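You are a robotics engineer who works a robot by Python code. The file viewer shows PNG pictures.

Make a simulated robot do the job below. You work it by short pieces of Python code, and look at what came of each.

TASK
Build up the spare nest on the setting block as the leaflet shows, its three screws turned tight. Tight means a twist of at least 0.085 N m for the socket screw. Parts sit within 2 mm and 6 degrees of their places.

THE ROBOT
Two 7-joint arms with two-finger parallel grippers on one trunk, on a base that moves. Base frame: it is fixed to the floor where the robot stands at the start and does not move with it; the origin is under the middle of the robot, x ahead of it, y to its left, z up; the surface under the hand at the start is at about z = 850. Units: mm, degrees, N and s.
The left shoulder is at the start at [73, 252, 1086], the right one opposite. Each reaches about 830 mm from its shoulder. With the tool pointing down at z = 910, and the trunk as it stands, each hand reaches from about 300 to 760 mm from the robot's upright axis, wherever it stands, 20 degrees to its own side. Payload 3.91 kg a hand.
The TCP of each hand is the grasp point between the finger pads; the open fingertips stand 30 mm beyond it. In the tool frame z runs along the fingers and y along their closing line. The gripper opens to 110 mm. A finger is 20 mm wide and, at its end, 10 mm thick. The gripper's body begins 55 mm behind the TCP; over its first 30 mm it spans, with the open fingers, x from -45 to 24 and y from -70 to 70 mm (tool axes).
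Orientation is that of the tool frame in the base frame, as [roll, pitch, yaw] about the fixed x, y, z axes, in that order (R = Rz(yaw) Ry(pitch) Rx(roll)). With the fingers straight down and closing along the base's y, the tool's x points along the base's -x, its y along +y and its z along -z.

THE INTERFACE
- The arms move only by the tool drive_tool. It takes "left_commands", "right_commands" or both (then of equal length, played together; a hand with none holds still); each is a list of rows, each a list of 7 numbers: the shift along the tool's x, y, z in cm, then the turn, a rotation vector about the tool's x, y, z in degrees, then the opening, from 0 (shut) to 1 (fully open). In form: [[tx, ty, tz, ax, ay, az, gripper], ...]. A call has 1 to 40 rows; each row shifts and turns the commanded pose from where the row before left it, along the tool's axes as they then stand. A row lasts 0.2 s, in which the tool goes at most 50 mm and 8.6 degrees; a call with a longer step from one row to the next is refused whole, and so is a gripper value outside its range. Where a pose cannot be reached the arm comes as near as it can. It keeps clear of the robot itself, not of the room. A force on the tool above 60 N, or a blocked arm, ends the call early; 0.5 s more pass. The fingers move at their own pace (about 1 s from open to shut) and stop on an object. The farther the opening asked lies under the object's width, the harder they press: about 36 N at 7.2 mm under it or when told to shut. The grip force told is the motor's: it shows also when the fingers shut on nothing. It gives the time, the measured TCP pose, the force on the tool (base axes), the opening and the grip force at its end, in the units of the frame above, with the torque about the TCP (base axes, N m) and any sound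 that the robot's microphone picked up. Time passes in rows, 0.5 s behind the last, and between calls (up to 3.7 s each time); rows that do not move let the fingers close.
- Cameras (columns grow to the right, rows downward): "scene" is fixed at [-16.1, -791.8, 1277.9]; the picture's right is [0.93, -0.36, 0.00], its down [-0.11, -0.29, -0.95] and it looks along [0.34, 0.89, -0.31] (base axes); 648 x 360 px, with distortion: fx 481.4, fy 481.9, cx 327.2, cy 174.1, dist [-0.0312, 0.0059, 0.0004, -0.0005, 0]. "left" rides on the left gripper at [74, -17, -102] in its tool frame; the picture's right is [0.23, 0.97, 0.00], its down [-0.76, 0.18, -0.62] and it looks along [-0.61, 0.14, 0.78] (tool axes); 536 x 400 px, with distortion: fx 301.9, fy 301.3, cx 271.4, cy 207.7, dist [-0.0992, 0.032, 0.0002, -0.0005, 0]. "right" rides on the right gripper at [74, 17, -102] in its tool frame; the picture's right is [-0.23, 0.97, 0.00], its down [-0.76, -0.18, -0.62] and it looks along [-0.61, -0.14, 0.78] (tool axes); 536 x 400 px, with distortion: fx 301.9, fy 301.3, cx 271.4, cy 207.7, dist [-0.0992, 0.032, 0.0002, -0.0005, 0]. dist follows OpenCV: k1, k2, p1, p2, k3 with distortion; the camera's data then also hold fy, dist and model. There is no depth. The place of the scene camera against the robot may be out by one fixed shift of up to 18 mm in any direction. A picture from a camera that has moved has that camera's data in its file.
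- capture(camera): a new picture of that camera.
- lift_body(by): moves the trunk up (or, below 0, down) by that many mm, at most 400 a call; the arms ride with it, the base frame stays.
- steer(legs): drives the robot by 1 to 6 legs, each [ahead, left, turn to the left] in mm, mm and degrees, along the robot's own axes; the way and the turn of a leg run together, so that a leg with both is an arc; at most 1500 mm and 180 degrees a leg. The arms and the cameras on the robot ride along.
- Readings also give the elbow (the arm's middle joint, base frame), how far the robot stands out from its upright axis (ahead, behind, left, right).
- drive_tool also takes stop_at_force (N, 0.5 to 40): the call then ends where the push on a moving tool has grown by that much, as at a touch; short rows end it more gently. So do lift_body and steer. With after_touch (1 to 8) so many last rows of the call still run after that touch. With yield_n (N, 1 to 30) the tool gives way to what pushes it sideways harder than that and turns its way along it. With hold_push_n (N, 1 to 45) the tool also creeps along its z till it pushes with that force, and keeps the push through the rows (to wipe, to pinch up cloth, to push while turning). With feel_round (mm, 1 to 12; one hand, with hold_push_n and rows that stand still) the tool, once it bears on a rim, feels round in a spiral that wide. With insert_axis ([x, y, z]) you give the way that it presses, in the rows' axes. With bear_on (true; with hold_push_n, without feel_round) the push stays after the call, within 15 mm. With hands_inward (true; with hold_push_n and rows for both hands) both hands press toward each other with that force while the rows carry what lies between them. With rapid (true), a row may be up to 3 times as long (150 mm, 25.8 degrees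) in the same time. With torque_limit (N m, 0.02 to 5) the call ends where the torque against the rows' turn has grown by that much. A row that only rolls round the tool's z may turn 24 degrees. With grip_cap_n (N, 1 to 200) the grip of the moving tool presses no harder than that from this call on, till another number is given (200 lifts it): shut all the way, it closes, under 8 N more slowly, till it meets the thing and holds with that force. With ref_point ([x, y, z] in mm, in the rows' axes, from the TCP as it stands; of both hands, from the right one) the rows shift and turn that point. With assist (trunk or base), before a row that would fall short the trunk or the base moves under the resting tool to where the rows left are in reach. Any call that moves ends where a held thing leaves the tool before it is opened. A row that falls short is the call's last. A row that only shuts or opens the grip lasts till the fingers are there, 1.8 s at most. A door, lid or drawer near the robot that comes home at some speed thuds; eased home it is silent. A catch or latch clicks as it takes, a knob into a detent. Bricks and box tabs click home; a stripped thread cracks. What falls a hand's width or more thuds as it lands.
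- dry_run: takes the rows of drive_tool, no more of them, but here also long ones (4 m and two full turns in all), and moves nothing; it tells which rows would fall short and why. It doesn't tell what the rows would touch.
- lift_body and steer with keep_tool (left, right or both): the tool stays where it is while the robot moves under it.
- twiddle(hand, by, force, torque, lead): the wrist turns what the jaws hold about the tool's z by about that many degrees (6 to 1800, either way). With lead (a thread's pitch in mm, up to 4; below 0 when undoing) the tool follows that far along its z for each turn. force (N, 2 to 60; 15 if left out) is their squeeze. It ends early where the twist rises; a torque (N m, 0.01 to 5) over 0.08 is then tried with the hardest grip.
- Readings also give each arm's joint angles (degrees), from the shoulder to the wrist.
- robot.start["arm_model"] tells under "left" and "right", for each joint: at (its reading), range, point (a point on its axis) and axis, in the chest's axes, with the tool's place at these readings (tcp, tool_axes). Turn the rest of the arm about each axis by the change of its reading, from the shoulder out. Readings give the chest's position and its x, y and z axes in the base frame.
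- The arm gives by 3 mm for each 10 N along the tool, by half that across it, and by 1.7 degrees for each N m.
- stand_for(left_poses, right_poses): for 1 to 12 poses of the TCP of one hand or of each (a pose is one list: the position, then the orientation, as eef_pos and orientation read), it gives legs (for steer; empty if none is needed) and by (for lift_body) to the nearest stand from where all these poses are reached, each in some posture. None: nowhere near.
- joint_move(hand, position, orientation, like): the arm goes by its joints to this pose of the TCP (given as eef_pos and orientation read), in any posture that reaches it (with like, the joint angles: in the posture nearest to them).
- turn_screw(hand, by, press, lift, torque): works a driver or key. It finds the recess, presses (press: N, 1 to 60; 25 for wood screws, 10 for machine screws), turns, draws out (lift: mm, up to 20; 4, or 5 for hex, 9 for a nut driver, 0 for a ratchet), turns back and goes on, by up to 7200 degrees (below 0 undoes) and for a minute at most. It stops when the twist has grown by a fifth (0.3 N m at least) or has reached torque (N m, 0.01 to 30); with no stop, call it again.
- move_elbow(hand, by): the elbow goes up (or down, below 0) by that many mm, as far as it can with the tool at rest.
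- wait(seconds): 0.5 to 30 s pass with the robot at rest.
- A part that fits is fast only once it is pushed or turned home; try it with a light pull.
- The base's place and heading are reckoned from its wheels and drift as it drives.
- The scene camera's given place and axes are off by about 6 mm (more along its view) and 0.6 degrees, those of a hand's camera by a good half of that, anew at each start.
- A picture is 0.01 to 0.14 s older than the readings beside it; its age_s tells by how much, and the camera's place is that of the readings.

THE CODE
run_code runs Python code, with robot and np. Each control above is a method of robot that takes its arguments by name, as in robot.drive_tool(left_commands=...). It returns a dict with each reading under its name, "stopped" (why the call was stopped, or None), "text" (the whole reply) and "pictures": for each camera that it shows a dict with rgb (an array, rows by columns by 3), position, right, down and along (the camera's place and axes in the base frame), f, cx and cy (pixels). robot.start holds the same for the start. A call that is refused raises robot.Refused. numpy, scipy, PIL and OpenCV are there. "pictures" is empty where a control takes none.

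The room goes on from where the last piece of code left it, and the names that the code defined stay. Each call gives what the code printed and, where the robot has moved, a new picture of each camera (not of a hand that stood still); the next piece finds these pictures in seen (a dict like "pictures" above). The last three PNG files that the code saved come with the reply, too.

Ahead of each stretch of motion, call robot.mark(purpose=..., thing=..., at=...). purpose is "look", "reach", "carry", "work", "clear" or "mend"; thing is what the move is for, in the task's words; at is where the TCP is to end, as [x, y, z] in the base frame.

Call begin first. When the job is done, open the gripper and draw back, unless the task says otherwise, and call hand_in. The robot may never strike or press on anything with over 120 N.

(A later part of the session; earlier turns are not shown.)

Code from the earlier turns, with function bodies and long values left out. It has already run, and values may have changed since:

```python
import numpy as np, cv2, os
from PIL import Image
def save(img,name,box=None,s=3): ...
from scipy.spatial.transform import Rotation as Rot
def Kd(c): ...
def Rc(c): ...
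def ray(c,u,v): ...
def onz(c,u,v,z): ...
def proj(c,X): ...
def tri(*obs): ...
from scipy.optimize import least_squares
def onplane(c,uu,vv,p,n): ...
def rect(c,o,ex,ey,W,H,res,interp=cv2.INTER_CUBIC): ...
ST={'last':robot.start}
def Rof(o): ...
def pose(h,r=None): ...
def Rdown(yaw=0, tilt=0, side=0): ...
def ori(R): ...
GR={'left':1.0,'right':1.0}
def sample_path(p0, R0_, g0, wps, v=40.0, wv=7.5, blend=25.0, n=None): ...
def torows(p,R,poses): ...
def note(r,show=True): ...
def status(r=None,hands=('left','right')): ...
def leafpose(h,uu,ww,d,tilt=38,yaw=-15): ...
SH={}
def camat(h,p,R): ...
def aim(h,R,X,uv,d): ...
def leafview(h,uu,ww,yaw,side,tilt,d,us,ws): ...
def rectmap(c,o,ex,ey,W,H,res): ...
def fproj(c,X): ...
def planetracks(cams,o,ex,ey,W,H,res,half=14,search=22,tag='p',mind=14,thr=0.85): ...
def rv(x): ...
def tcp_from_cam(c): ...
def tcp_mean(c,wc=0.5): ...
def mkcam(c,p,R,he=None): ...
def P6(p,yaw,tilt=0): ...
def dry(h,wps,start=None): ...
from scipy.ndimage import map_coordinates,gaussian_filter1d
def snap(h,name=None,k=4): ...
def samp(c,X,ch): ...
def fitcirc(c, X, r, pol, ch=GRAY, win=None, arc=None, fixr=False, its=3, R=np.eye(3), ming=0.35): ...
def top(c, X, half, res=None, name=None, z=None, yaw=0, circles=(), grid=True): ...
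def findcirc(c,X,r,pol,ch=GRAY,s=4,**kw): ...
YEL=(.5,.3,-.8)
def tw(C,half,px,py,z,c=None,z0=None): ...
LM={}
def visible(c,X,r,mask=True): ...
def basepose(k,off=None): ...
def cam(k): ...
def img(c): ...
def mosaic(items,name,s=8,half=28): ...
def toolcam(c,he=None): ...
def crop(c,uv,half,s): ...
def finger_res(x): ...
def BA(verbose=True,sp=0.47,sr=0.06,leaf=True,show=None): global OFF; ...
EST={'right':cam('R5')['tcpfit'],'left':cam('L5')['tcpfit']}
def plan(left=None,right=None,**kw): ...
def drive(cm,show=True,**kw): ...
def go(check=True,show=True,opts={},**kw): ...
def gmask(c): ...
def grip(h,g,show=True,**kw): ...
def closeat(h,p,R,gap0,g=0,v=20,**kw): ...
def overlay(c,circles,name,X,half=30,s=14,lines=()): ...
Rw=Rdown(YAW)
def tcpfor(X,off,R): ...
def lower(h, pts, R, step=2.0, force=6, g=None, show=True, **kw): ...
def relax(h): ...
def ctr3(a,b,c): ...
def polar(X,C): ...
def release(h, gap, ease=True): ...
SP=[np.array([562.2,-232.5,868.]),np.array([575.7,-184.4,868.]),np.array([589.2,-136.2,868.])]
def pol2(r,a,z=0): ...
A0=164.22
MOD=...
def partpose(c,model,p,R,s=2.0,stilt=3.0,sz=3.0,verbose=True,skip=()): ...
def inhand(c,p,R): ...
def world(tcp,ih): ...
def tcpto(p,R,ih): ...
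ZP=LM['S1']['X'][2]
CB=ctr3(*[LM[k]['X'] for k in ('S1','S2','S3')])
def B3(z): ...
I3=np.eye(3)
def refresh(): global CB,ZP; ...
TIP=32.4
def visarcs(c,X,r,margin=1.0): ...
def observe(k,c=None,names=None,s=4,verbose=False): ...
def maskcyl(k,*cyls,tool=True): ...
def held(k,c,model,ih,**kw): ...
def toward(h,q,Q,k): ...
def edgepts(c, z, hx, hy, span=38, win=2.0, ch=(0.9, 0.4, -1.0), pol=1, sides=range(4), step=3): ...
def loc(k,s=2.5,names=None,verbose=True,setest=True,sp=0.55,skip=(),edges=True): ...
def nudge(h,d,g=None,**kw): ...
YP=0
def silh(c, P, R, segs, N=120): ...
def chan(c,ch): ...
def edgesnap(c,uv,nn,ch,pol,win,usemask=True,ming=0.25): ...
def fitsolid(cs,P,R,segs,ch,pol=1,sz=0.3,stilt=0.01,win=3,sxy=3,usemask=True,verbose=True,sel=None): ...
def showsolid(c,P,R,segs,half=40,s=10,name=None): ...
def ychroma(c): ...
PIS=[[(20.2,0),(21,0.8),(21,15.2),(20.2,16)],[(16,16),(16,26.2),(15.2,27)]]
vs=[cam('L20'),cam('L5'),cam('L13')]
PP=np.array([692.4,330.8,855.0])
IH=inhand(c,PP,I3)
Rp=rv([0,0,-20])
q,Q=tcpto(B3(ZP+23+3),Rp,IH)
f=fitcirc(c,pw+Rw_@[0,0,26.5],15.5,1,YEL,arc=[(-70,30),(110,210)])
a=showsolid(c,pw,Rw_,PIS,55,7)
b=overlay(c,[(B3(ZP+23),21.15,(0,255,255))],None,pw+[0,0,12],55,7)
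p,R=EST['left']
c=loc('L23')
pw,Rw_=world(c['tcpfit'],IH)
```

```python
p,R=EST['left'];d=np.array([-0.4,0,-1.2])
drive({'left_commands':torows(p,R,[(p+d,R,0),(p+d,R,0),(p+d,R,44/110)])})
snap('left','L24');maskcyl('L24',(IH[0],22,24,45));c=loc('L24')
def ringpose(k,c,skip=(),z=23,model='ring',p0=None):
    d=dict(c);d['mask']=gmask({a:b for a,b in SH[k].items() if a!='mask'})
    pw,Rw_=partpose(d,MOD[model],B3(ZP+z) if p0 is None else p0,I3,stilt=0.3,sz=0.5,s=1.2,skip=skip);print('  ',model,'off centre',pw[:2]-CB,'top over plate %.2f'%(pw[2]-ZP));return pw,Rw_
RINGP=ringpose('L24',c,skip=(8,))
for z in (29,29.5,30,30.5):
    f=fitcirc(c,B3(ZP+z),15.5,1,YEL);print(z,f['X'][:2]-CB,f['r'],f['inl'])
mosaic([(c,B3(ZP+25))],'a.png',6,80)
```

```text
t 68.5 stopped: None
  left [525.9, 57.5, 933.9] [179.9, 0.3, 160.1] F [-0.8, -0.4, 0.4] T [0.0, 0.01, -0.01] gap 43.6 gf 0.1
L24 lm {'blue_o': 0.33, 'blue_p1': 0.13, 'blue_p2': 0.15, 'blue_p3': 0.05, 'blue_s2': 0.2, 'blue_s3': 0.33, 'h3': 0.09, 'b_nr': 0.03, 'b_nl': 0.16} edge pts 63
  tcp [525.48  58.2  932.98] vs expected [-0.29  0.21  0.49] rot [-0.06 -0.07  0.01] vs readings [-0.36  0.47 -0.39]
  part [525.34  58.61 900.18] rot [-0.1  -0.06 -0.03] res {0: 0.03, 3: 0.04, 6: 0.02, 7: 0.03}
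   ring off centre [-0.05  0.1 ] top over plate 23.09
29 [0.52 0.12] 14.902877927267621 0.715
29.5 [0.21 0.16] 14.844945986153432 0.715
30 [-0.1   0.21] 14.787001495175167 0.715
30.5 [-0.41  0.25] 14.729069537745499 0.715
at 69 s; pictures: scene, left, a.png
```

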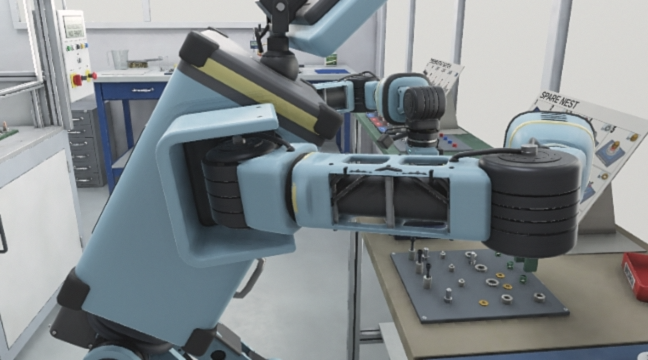

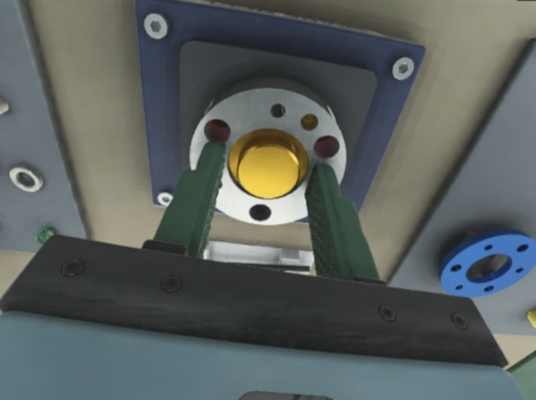

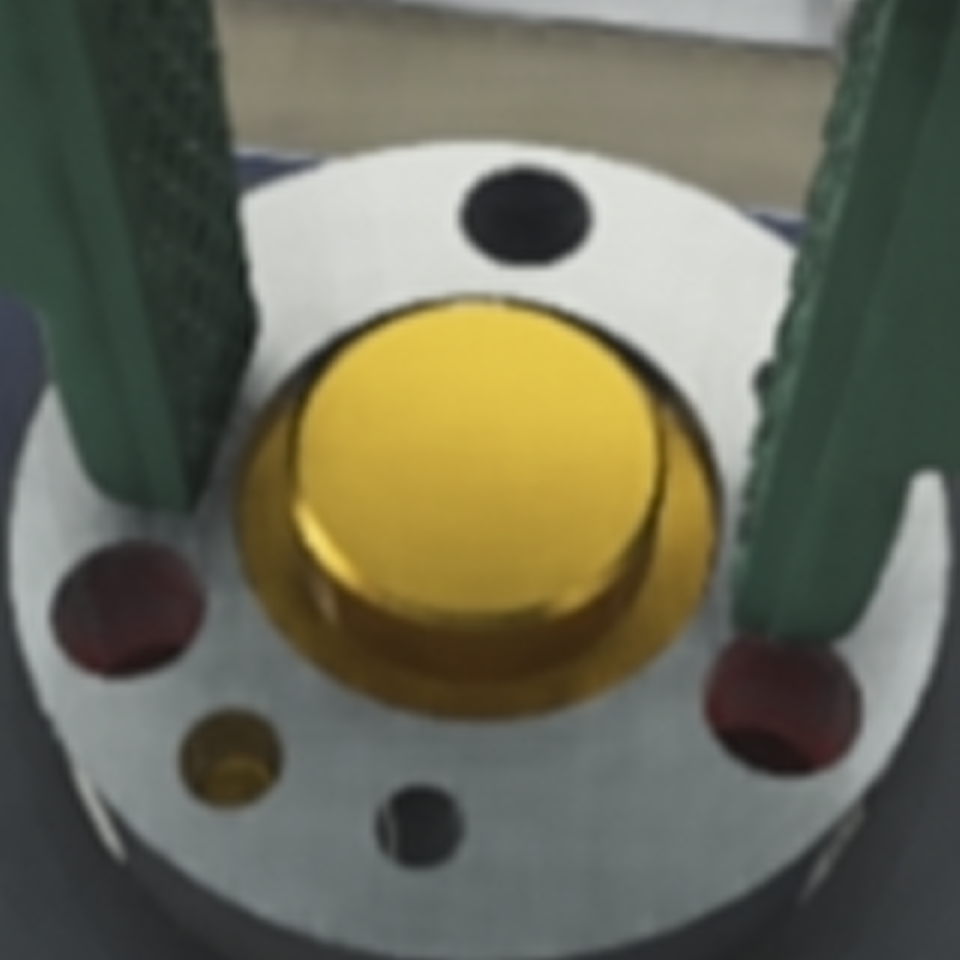

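```python
BA(show=['L20','L22','L24']);refresh();EST['left']=cam('L24')['tcpfit'];EST['right']=cam('R16')['tcpfit']
ZT=LM['tR_fl']['X'][2]-0.3;print(ZT,ZP,CB)
def gchroma(c):
    I=c['img'] if 'img' in c else c['rgb'].astype(np.float32);return (2*I[...,1]-I[...,0]-I[...,2])/(I.sum(2)+20)*300
for hgt in (12,13,14,15):
    SPR=[[(5.6,0),(5.6,hgt)]]
    print(hgt);P_,_=fitsolid([cam(k) for k in ('R16','R13','R6','R7')],[562.2,-232.5,ZT],I3,SPR,gchroma,sz=0.05,win=2)
SPR=[[(5.6,0),(5.6,13.5)]]
SP=[fitsolid([cam(k) for k in ('R16','R13','R6','R7')],[X[0],X[1],ZT],I3,SPR,gchroma,sz=0.05,win=2)[0] for X in SP]
Image.fromarray(np.vstack([np.hstack([showsolid(cam(k),X,I3,SPR,22,10) for k in ('R16','R13','R6','R7')]) for X in SP])).save('a.png')
l5,l20,l21=cam('L5'),cam('L20'),cam('L21')
X,e=tri((l5,596/3,712/3),(l20,39,189));print(X,e)
Image.fromarray(np.hstack([overlay(cc,[(X,18)],None,X-[0,0,8],45,7) for cc in (l5,l20,l21)])).save('b.png')
```

```text
cost 212.2 dof 636 it 2 R [-4.22 -3.14  7.08 -0.3  -0.45  0.32] L [ 4.01  1.41 -0.11  0.14  0.32  0.14] sd [0.17 0.14 0.18 0.04 0.06 0.03]
  L20 6 med px 0.09 max 0.13 blue_o [0.13 0.38 0.2  0.01 0.   0.01]
  L22 14 med px 0.11 max 0.14 blue_s3 [ 0.52 -0.25  0.44 -0.04  0.02  0.04]
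  L24 9 med px 0.08 max 0.36 blue_o [-0.28  0.6  -0.23 -0.04  0.01 -0.03]
855.6396292626113 877.1576774983072 [525.39  58.55]
12
  solid [ 562.44 -232.43  855.6 ] tilt [-0. -0.] grow px -0.37 mad px 0.21 n 502
13
  solid [ 562.3  -232.45  855.63] tilt [ 0. -0.] grow px -0.50 mad px 0.29 n 422
14
  solid [ 562.78 -232.49  855.7 ] tilt [ 0. -0.] grow px -0.00 mad px 0.19 n 318
15
  solid [ 562.83 -232.48  855.69] tilt [-0.  0.] grow px 0.03 mad px 0.19 n 304
  solid [ 562.68 -232.49  855.7 ] tilt [ 0. -0.] grow px -0.09 mad px 0.20 n 338
  solid [ 576.23 -184.33  855.66] tilt [-0. -0.] grow px -0.15 mad px 0.17 n 385
  solid [ 589.91 -136.19  855.66] tilt [0. 0.] grow px 0.01 mad px 0.21 n 166
[750.7  192.15 875.03] [0.24, 0.24]
at 69 s; pictures: a.png, b.png
```

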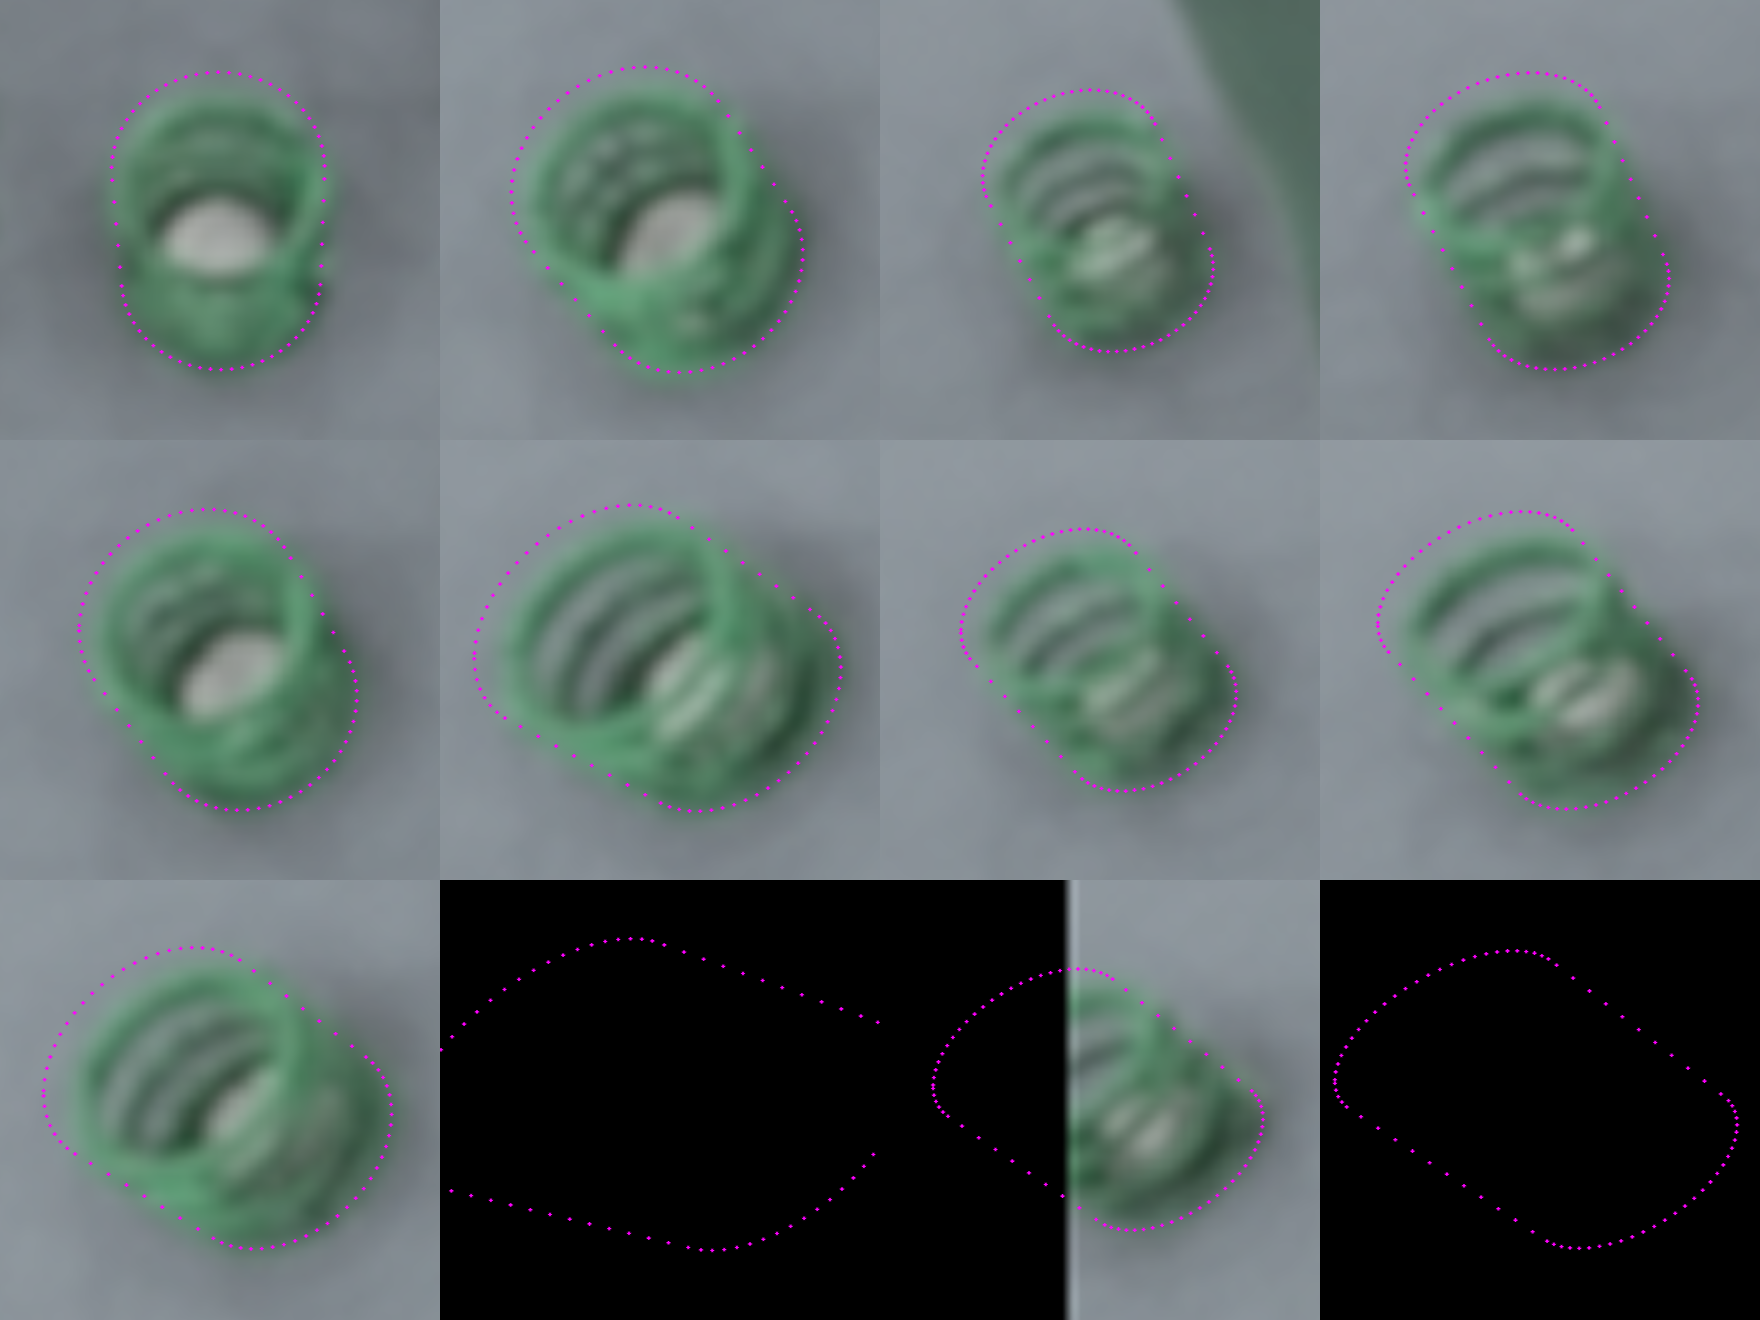

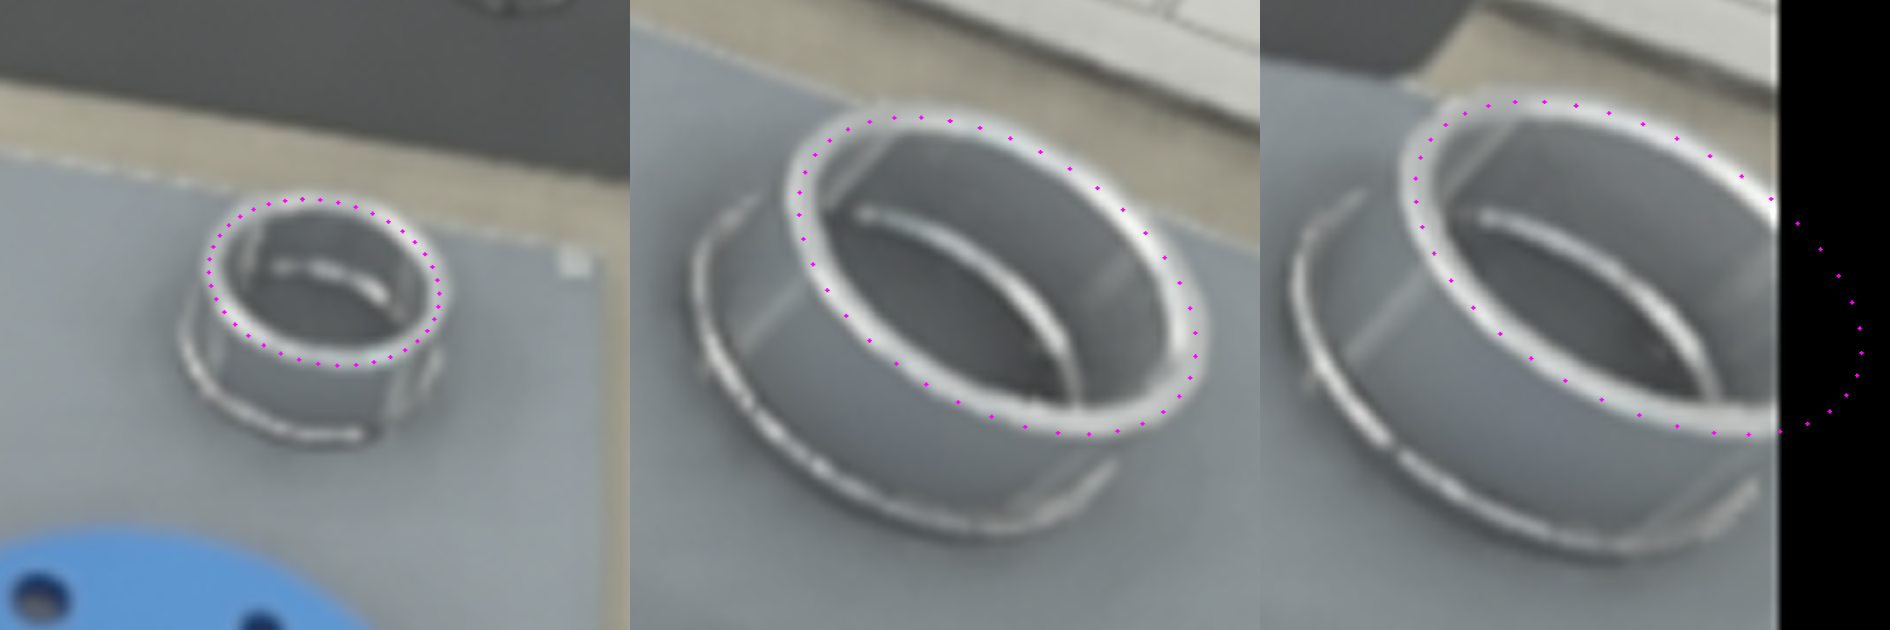

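```python
SPR=[[(5.5,0),(5.5,12)]]
SP=[fitsolid([cam(k) for k in ('R16','R13','R6','R7')],X,I3,SPR,gchroma,sz=0.05,win=2)[0] for X in SP]
SLV=np.array([750.7,192.1,875.3])
p,R=EST['left']
for y in (-56,24): print(y,dry('right',[((560,-100,960),Rw),(B3(935),Rdown(y))],EST['right']))
robot.mark(purpose='reach',thing='first spring',at=[SP[0][0],SP[0][1],893])
go(left=[(p+[0,0,30],None,None),(p+[40,25,42],None,None),(SLV+[-30,-10,75],Rdown(-12),54/110),(SLV+[0,0,52],Rdown(-12),54/110)],
   right=[(np.array([SP[0][0],SP[0][1],893.0]),Rw,22/110)],blend=15)
snap('right','R17');c=loc('R17');snap('left','L25');loc('L25')
print('spring in tool',inhand(c,SP[0],I3)[0]);mosaic([(c,SP[0]+[0,0,6]),(cam('L25'),SLV-[0,0,10])],'a.png',8,55)
```

```text
solid [ 562.4  -232.43  855.66] tilt [-0. -0.] grow px -0.23 mad px 0.21 n 494
  solid [ 576.   -184.48  855.62] tilt [ 0. -0.] grow px -0.21 mad px 0.18 n 586
  solid [ 589.53 -136.49  855.68] tilt [ 0. -0.] grow px -0.23 mad px 0.21 n 225
-56 right hand would fall short: row 2 (row 2: the arm would meet the other arm; short by 94.0 mm and 23.0 degrees; the last pose is in reach with the trunk moved by 150.0 mm; with assist the robot looks for a place from which the rows are in reach)
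24 right hand would fall short: row 2 (row 2: the arm would meet the other arm; short by 79.0 mm and 19.0 degrees; the last pose is in reach with the trunk moved by 150.0 mm; with assist the robot looks for a place from which the rows are in reach)
t 70.9 stopped: None
  left [750.0, 192.6, 926.9] [179.8, -0.3, 167.7] F [-0.2, 1.2, 0.0] T [0.01, -0.04, -0.02] gap 54.3 gf 0.1
  right [562.3, -233.1, 894.4] [179.7, -0.1, 164.5] F [-1.0, -0.9, -0.3] T [0.03, 0.03, -0.01] gap 22.6 gf 0.0
R17 lm {'w2': 0.11, 'w3': 0.07, 'h1': 0.19, 'h2': 0.22, 'tR_fl': 0.13, 'tR_fr': 0.15} edge pts 0
  tcp [ 562.53 -232.68  893.87] vs expected [ 0.13 -0.25  0.87] rot [0.34 0.01 0.14] vs readings [0.25 0.09 0.51]
L25 lm {'tL_fl': 0.75, 'blue_p1': 0.1, 'blue_s1': 0.07} edge pts 0
  tcp [750.76 191.55 926.18] vs expected [ 0.06 -0.55 -1.12] rot [ 0.22  0.2  -0.25] vs readings [ 0.14 -0.75 -0.62]
spring in tool [ 0.13 -0.01 38.21]
at 71 s; pictures: scene, right, left, a.png
```

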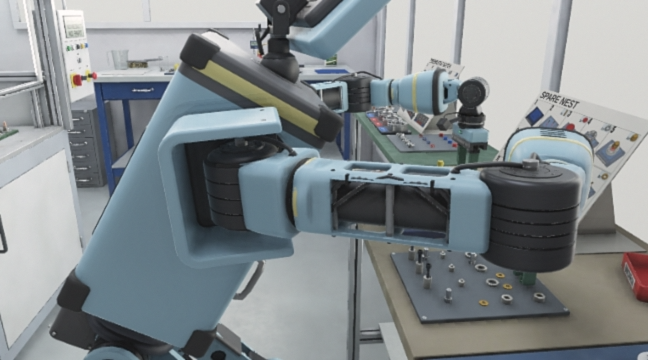

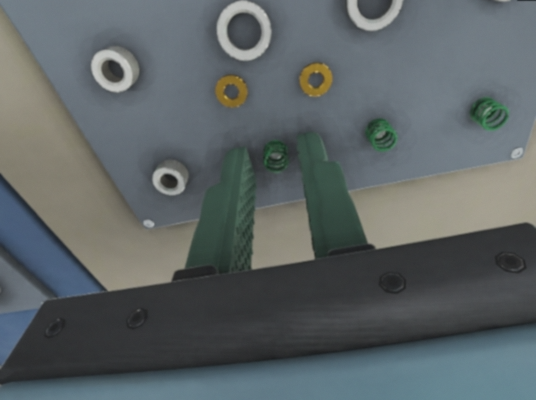

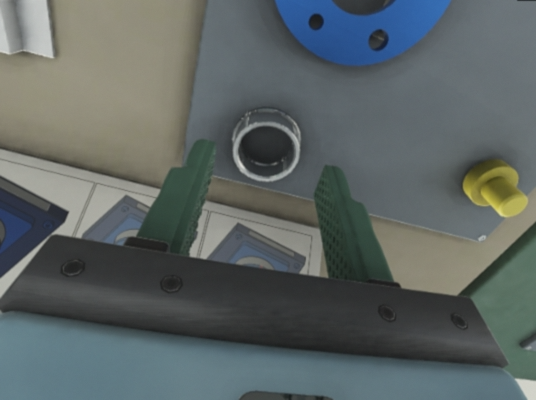

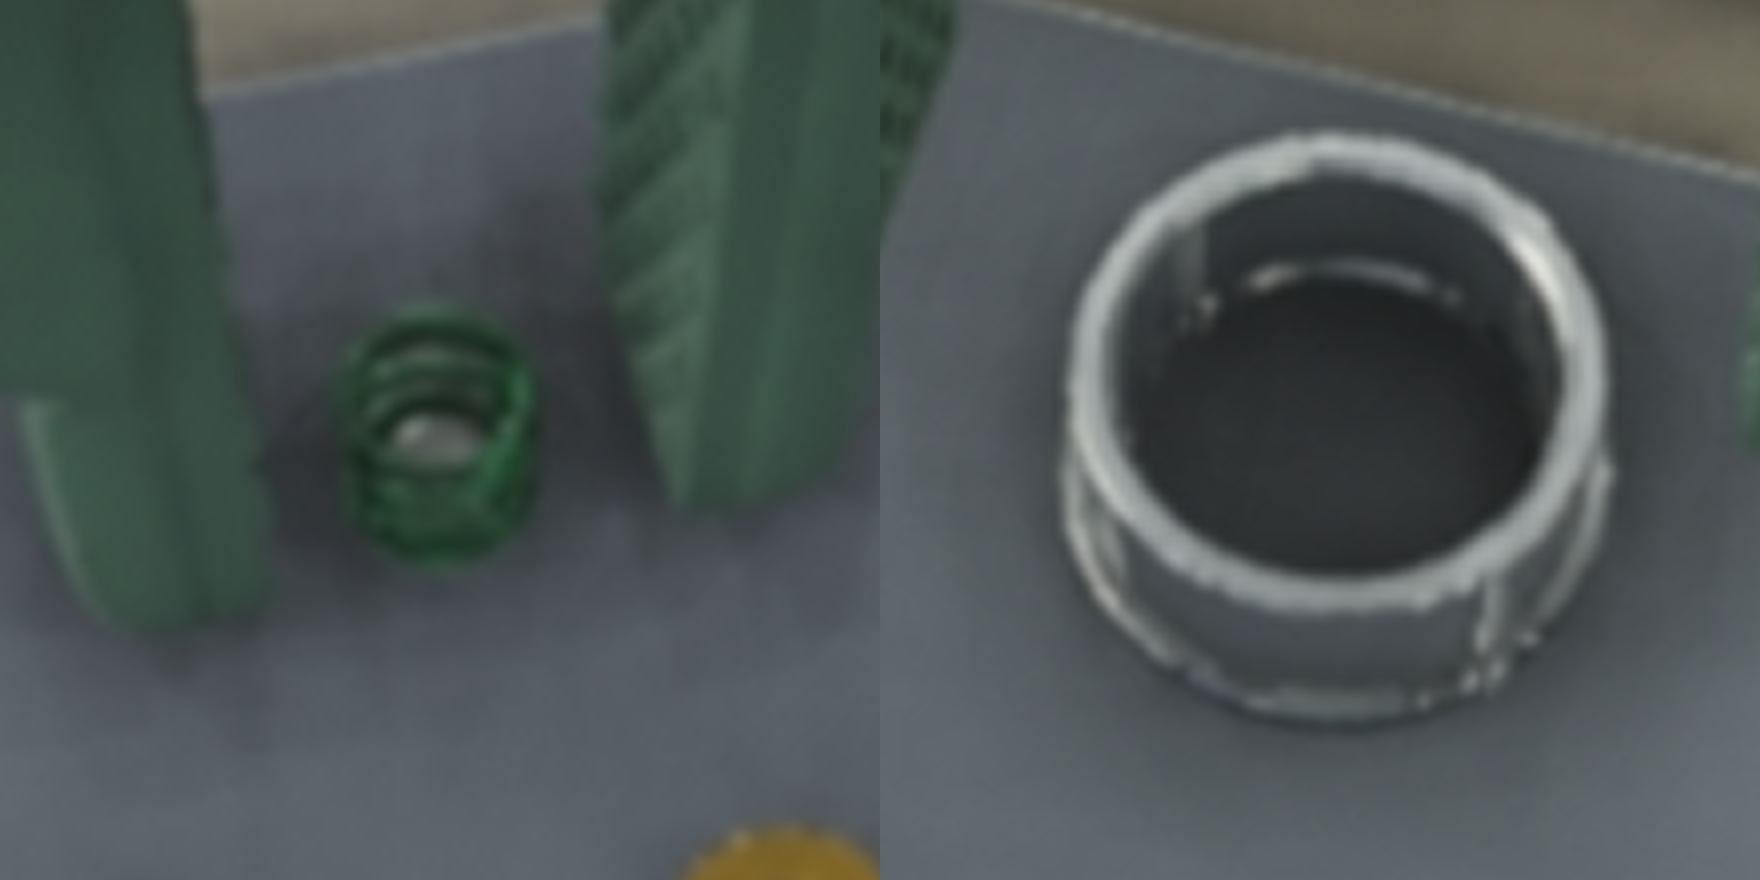

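```python
PK=[A0+180,A0-60,A0+60];PYAW=[A0-180,-58,26]
for a,y in zip(PK,PYAW): print(a,y,dry('right',[((560,-100,960),Rw),(B3(935)+pol2(31,a),Rdown(y))],EST['right']))
p,R=EST['right']
drive({'right_commands':torows(p,R,[(p+[0,0,-0.9],R,GR['right']),(p+[0,0,-0.9],R,0)])},grip_cap_n=10)
snap('right','R18');c=loc('R18')
print('spring in tool',inhand(c,SP[0],I3)[0]);showsolid(c,SP[0],I3,SPR,30,14,'a.png');
```

```text
344.22 -15.780000000000001 every row is in reach
104.22 -58 every row is in reach
224.22 26 every row is in reach
t 72.4 stopped: None
  right [561.9, -232.3, 894.0] [179.7, -0.1, 164.5] F [0.5, 0.7, 0.4] T [0.01, 0.0, 0.0] gap 11.5 gf 13.9
R18 lm {'w2': 0.13, 'w3': 0.1, 'h1': 0.34, 'h2': 0.2, 'tR_fl': 0.09, 'tR_fr': 0.09} edge pts 0
  tcp [ 562.51 -232.71  892.69] vs expected [-0.02 -0.03 -0.28] rot [-0.03  0.01 -0.02] vs readings [-0.2  -0.2  -0.78]
spring in tool [ 0.12  0.05 37.03]
at 72 s; pictures: scene, right, a.png
```

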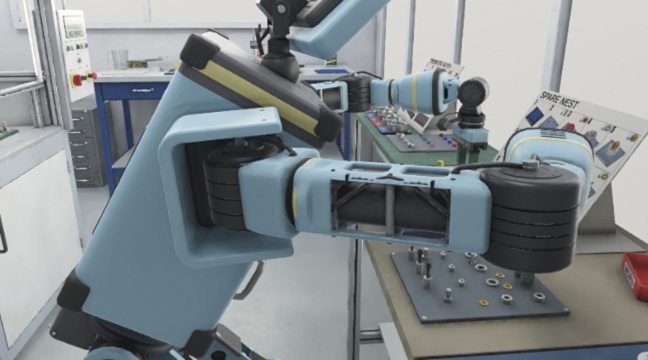

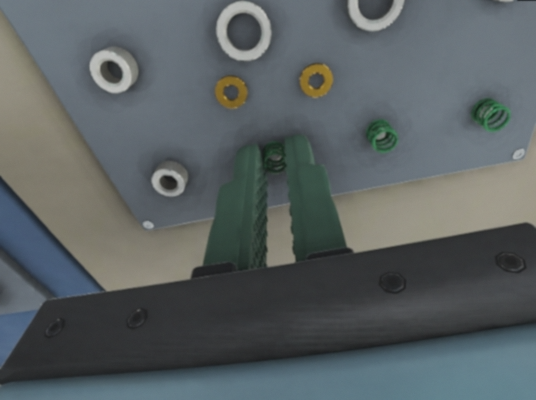

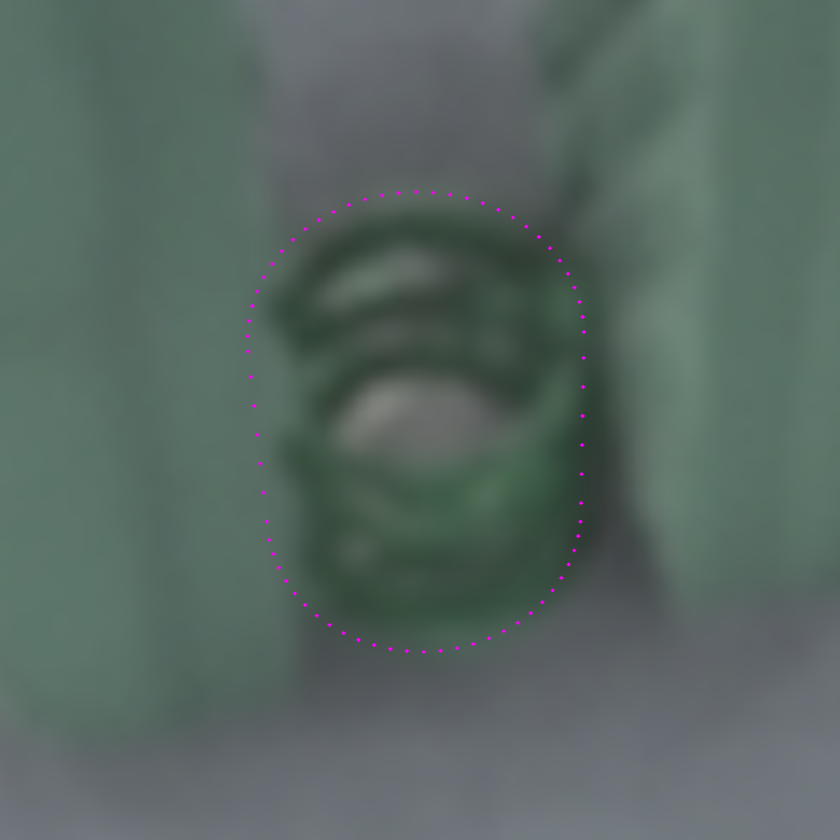

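```python
ZR=ZP+23
def pocket(i,z=0): return B3(ZR+z)+pol2(31,PK[i])
def carry_r(X,off,R,up=30,zc=None):
    p,R0_=EST['right'];q=tcpfor(X,off,R);zc=zc or max(q[2]+20,962)
    d=(q-p)*[1,1,0];d/=np.linalg.norm(d)
    Rm=rv(0.1*np.degrees(Rot.from_matrix(R@R0_.T).as_rotvec()))@R0_
    go(right=[(p+[0,0,up],None,None),(np.r_[p[:2]+d[:2]*35,zc],Rm,None),(np.r_[q[:2]-d[:2]*8,zc],R,None),(q,R,None)],blend=13)
off=np.array([0.1,-0.12,37.0]);Rk=Rdown(PYAW[0])
robot.mark(purpose='carry',thing='first spring',at=list(pocket(0,33)))
carry_r(pocket(0,5),off,Rk)
snap('right','R19');c=loc('R19');RINGP=ringpose('R19',c,skip=(8,))
p,R=EST['right'];print('tip - pocket',p+R@off-pocket(0))
a=showsolid(c,p+R@off,I3,SPR,30,14);b=overlay(c,[(pocket(0),6.55,(0,255,255))],None,p+R@off+[0,0,6]);Image.fromarray(np.hstack([a,b])).save('a.png')
```

```text
t 75.0 stopped: None
  right [556.2, 51.2, 941.1] [-179.7, 0.0, 163.9] F [-0.2, 0.9, 0.1] T [0.0, -0.03, 0.04] gap 11.5 gf 14.4
R19 lm {'w3': 0.06, 'h2': 0.09, 'h3': 0.09, 'peg3': 0.05, 'tR_fl': 0.21, 'b_fr': 0.05, 'b_fl': 0.15} edge pts 49
  tcp [555.99  51.2  941.11] vs expected [ 0.64  0.98 -1.05] rot [-0.31  0.13 -0.25] vs readings [0.1  0.19 0.11]
  part [525.36  58.69 900.32] rot [-0.03 -0.01 -0.07] res {0: 0.03, 1: 0.08, 2: 0.09, 4: 0.05, 5: 0.06, 7: 0.01}
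   ring off centre [-0.03  0.14] top over plate 23.16
tip - pocket [0.55 0.78 3.95]
at 75 s; pictures: scene, right, a.png
```

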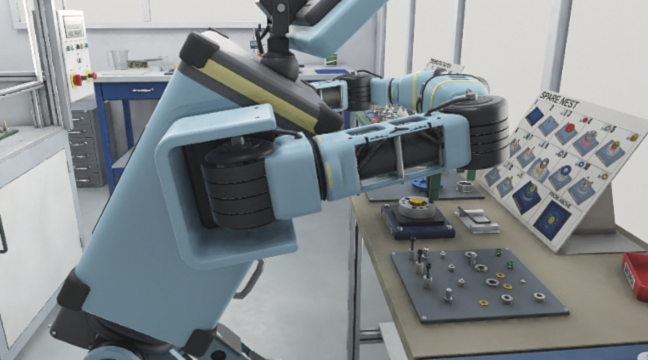

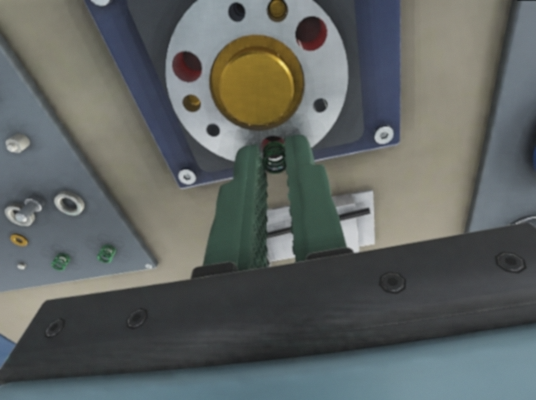

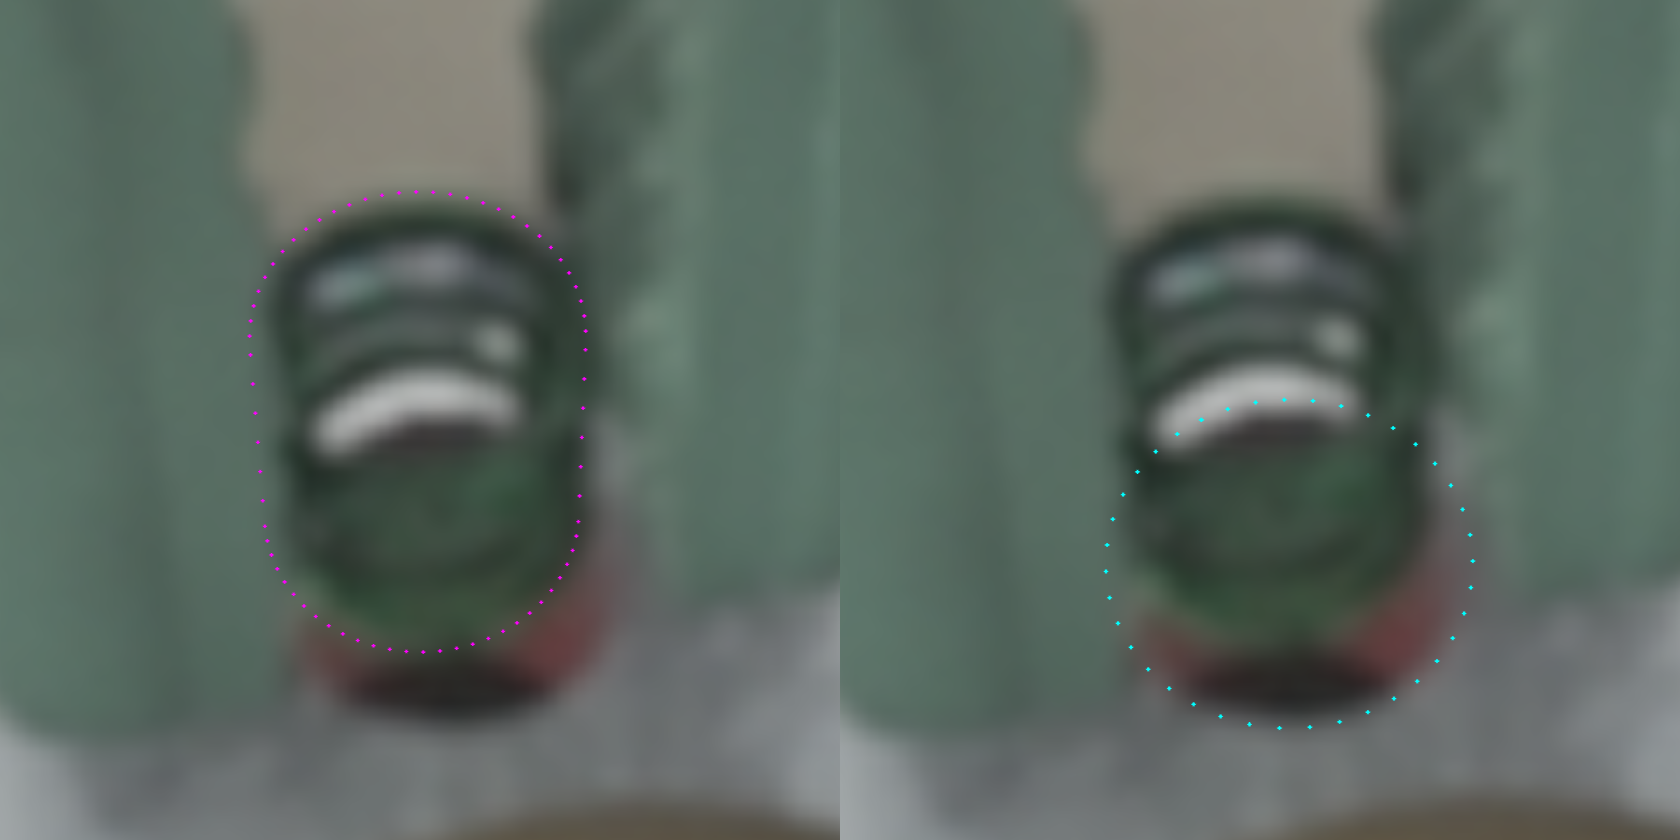

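```python
def put(h,X,off,zs,force=3,k=0.85,step=1.5,**kw):
    # keeps the hand's orientation; corrects sideways on the first leg, then straight down through the heights zs of the held point
    p,R=EST[h];q=tcpfor(X,off,R);q[:2]=p[:2]+k*(q[:2]-p[:2])
    return lower(h,[q+[0,0,z] for z in zs],R,step=step,force=force,**kw)
put('right',pocket(0),off,[1.5,-4.0])
snap('right','R20');c=loc('R20');p,R=EST['right'];print('tip - pocket',p+R@off-pocket(0))
a=showsolid(c,p+R@off,I3,SPR,30,14);b=overlay(c,[(pocket(0),6.55,(0,255,255))],None,p+R@off+[0,0,6]);Image.fromarray(np.hstack([a,b])).save('a.png')
```

```text
t 76.5 stopped: None
  right [555.7, 50.3, 934.3] [-179.7, 0.0, 163.9] F [-0.3, -0.9, -0.2] T [0.01, 0.0, 0.0] gap 11.5 gf 13.1
R20 lm {'w3': 0.08, 'h2': 0.46, 'h3': 0.03, 'peg3': 0.88, 'b_fr': 0.06, 'b_fl': 0.07} edge pts 45
  tcp [555.65  50.49 933.39] vs expected [ 0.13 -0.03  0.24] rot [0.03 0.03 0.03] vs readings [-0.36  0.3   0.16]
tip - pocket [ 0.2   0.1  -3.76]
at 77 s; pictures: scene, right, a.png
```

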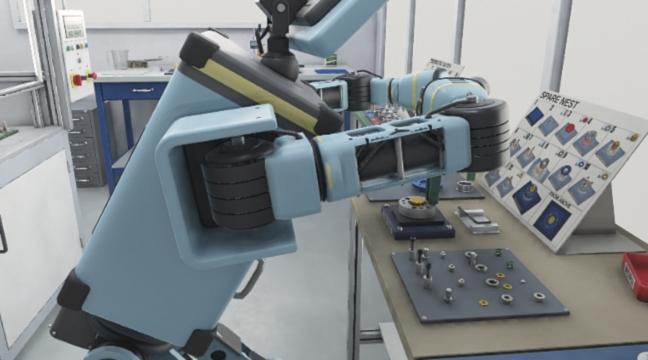

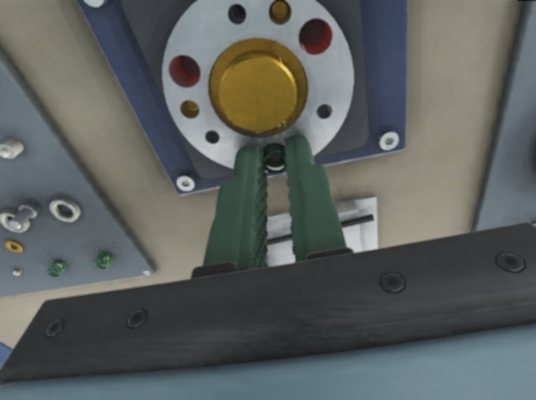

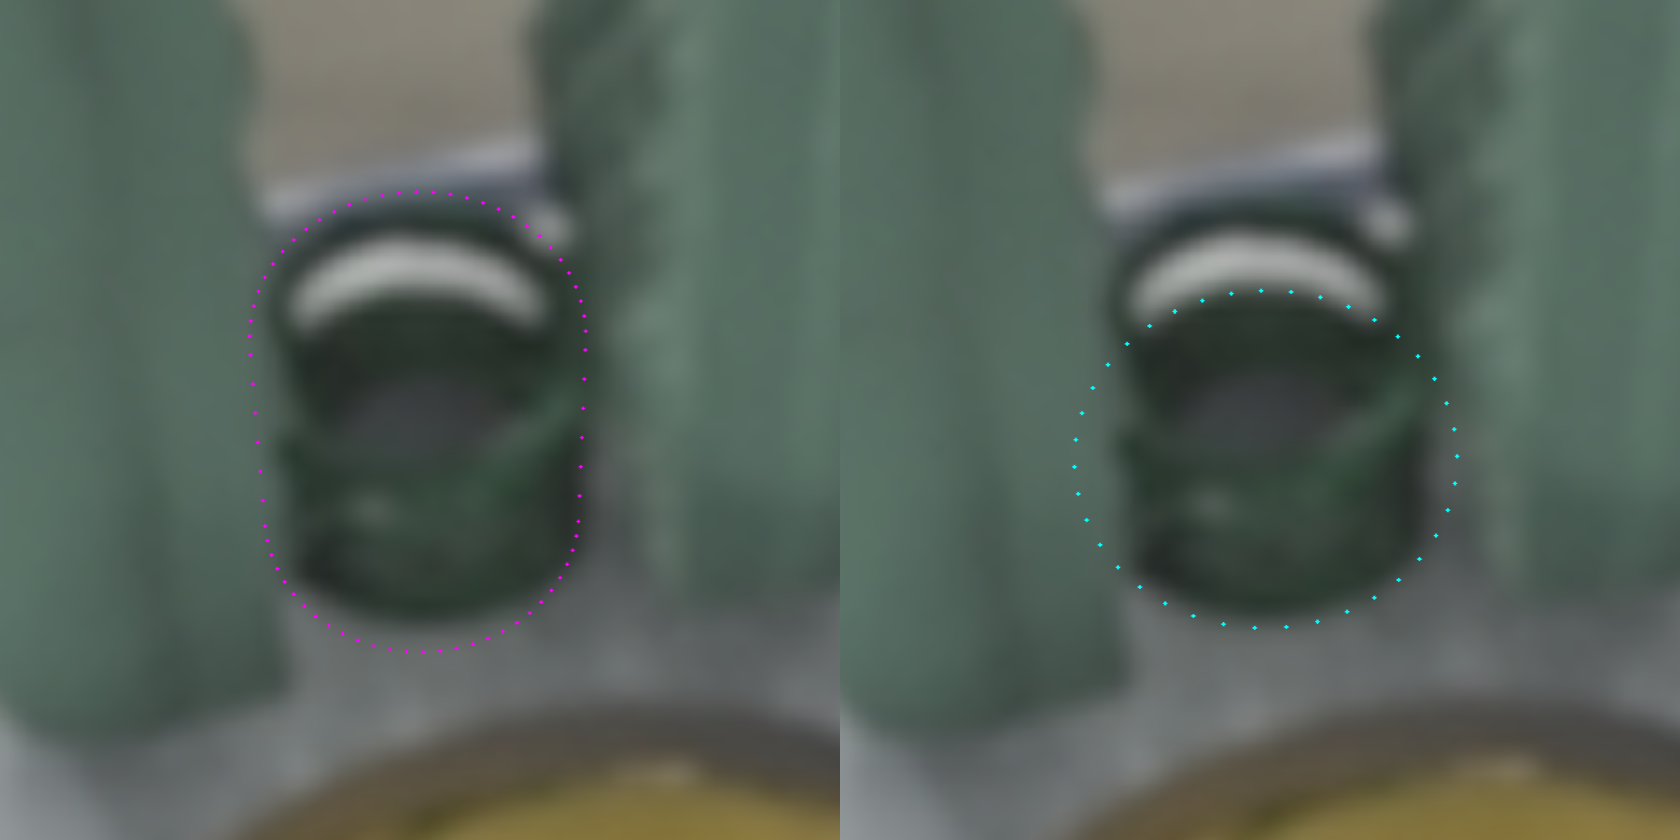

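```python
robot.mark(purpose='clear',thing='first spring',at=list(EST['right'][0]+[0,0,28]))
grip('right',21/110)
snap('right','R21');c=loc('R21')
a=overlay(c,[(pocket(0,-8),5.5)],None,pocket(0));b=overlay(c,[],None,pocket(0));Image.fromarray(np.hstack([a,b])).save('a.png')
```

```text
t 77.1 stopped: None
  right [555.7, 50.4, 934.2] [-179.7, 0.0, 163.9] F [-0.7, -0.3, -0.1] T [-0.01, -0.01, 0.03] gap 21.1 gf 0.0
R21 lm {'w3': 0.02, 'h2': 0.69, 'h3': 0.06, 'b_fr': 0.06, 'b_fl': 0.08} edge pts 42
  tcp [555.66  50.52 933.2 ] vs expected [ 0.01  0.03 -0.19] rot [ 0.01 -0.01 -0.  ] vs readings [-0.35  0.28  0.12]
at 77 s; pictures: scene, right, a.png
```

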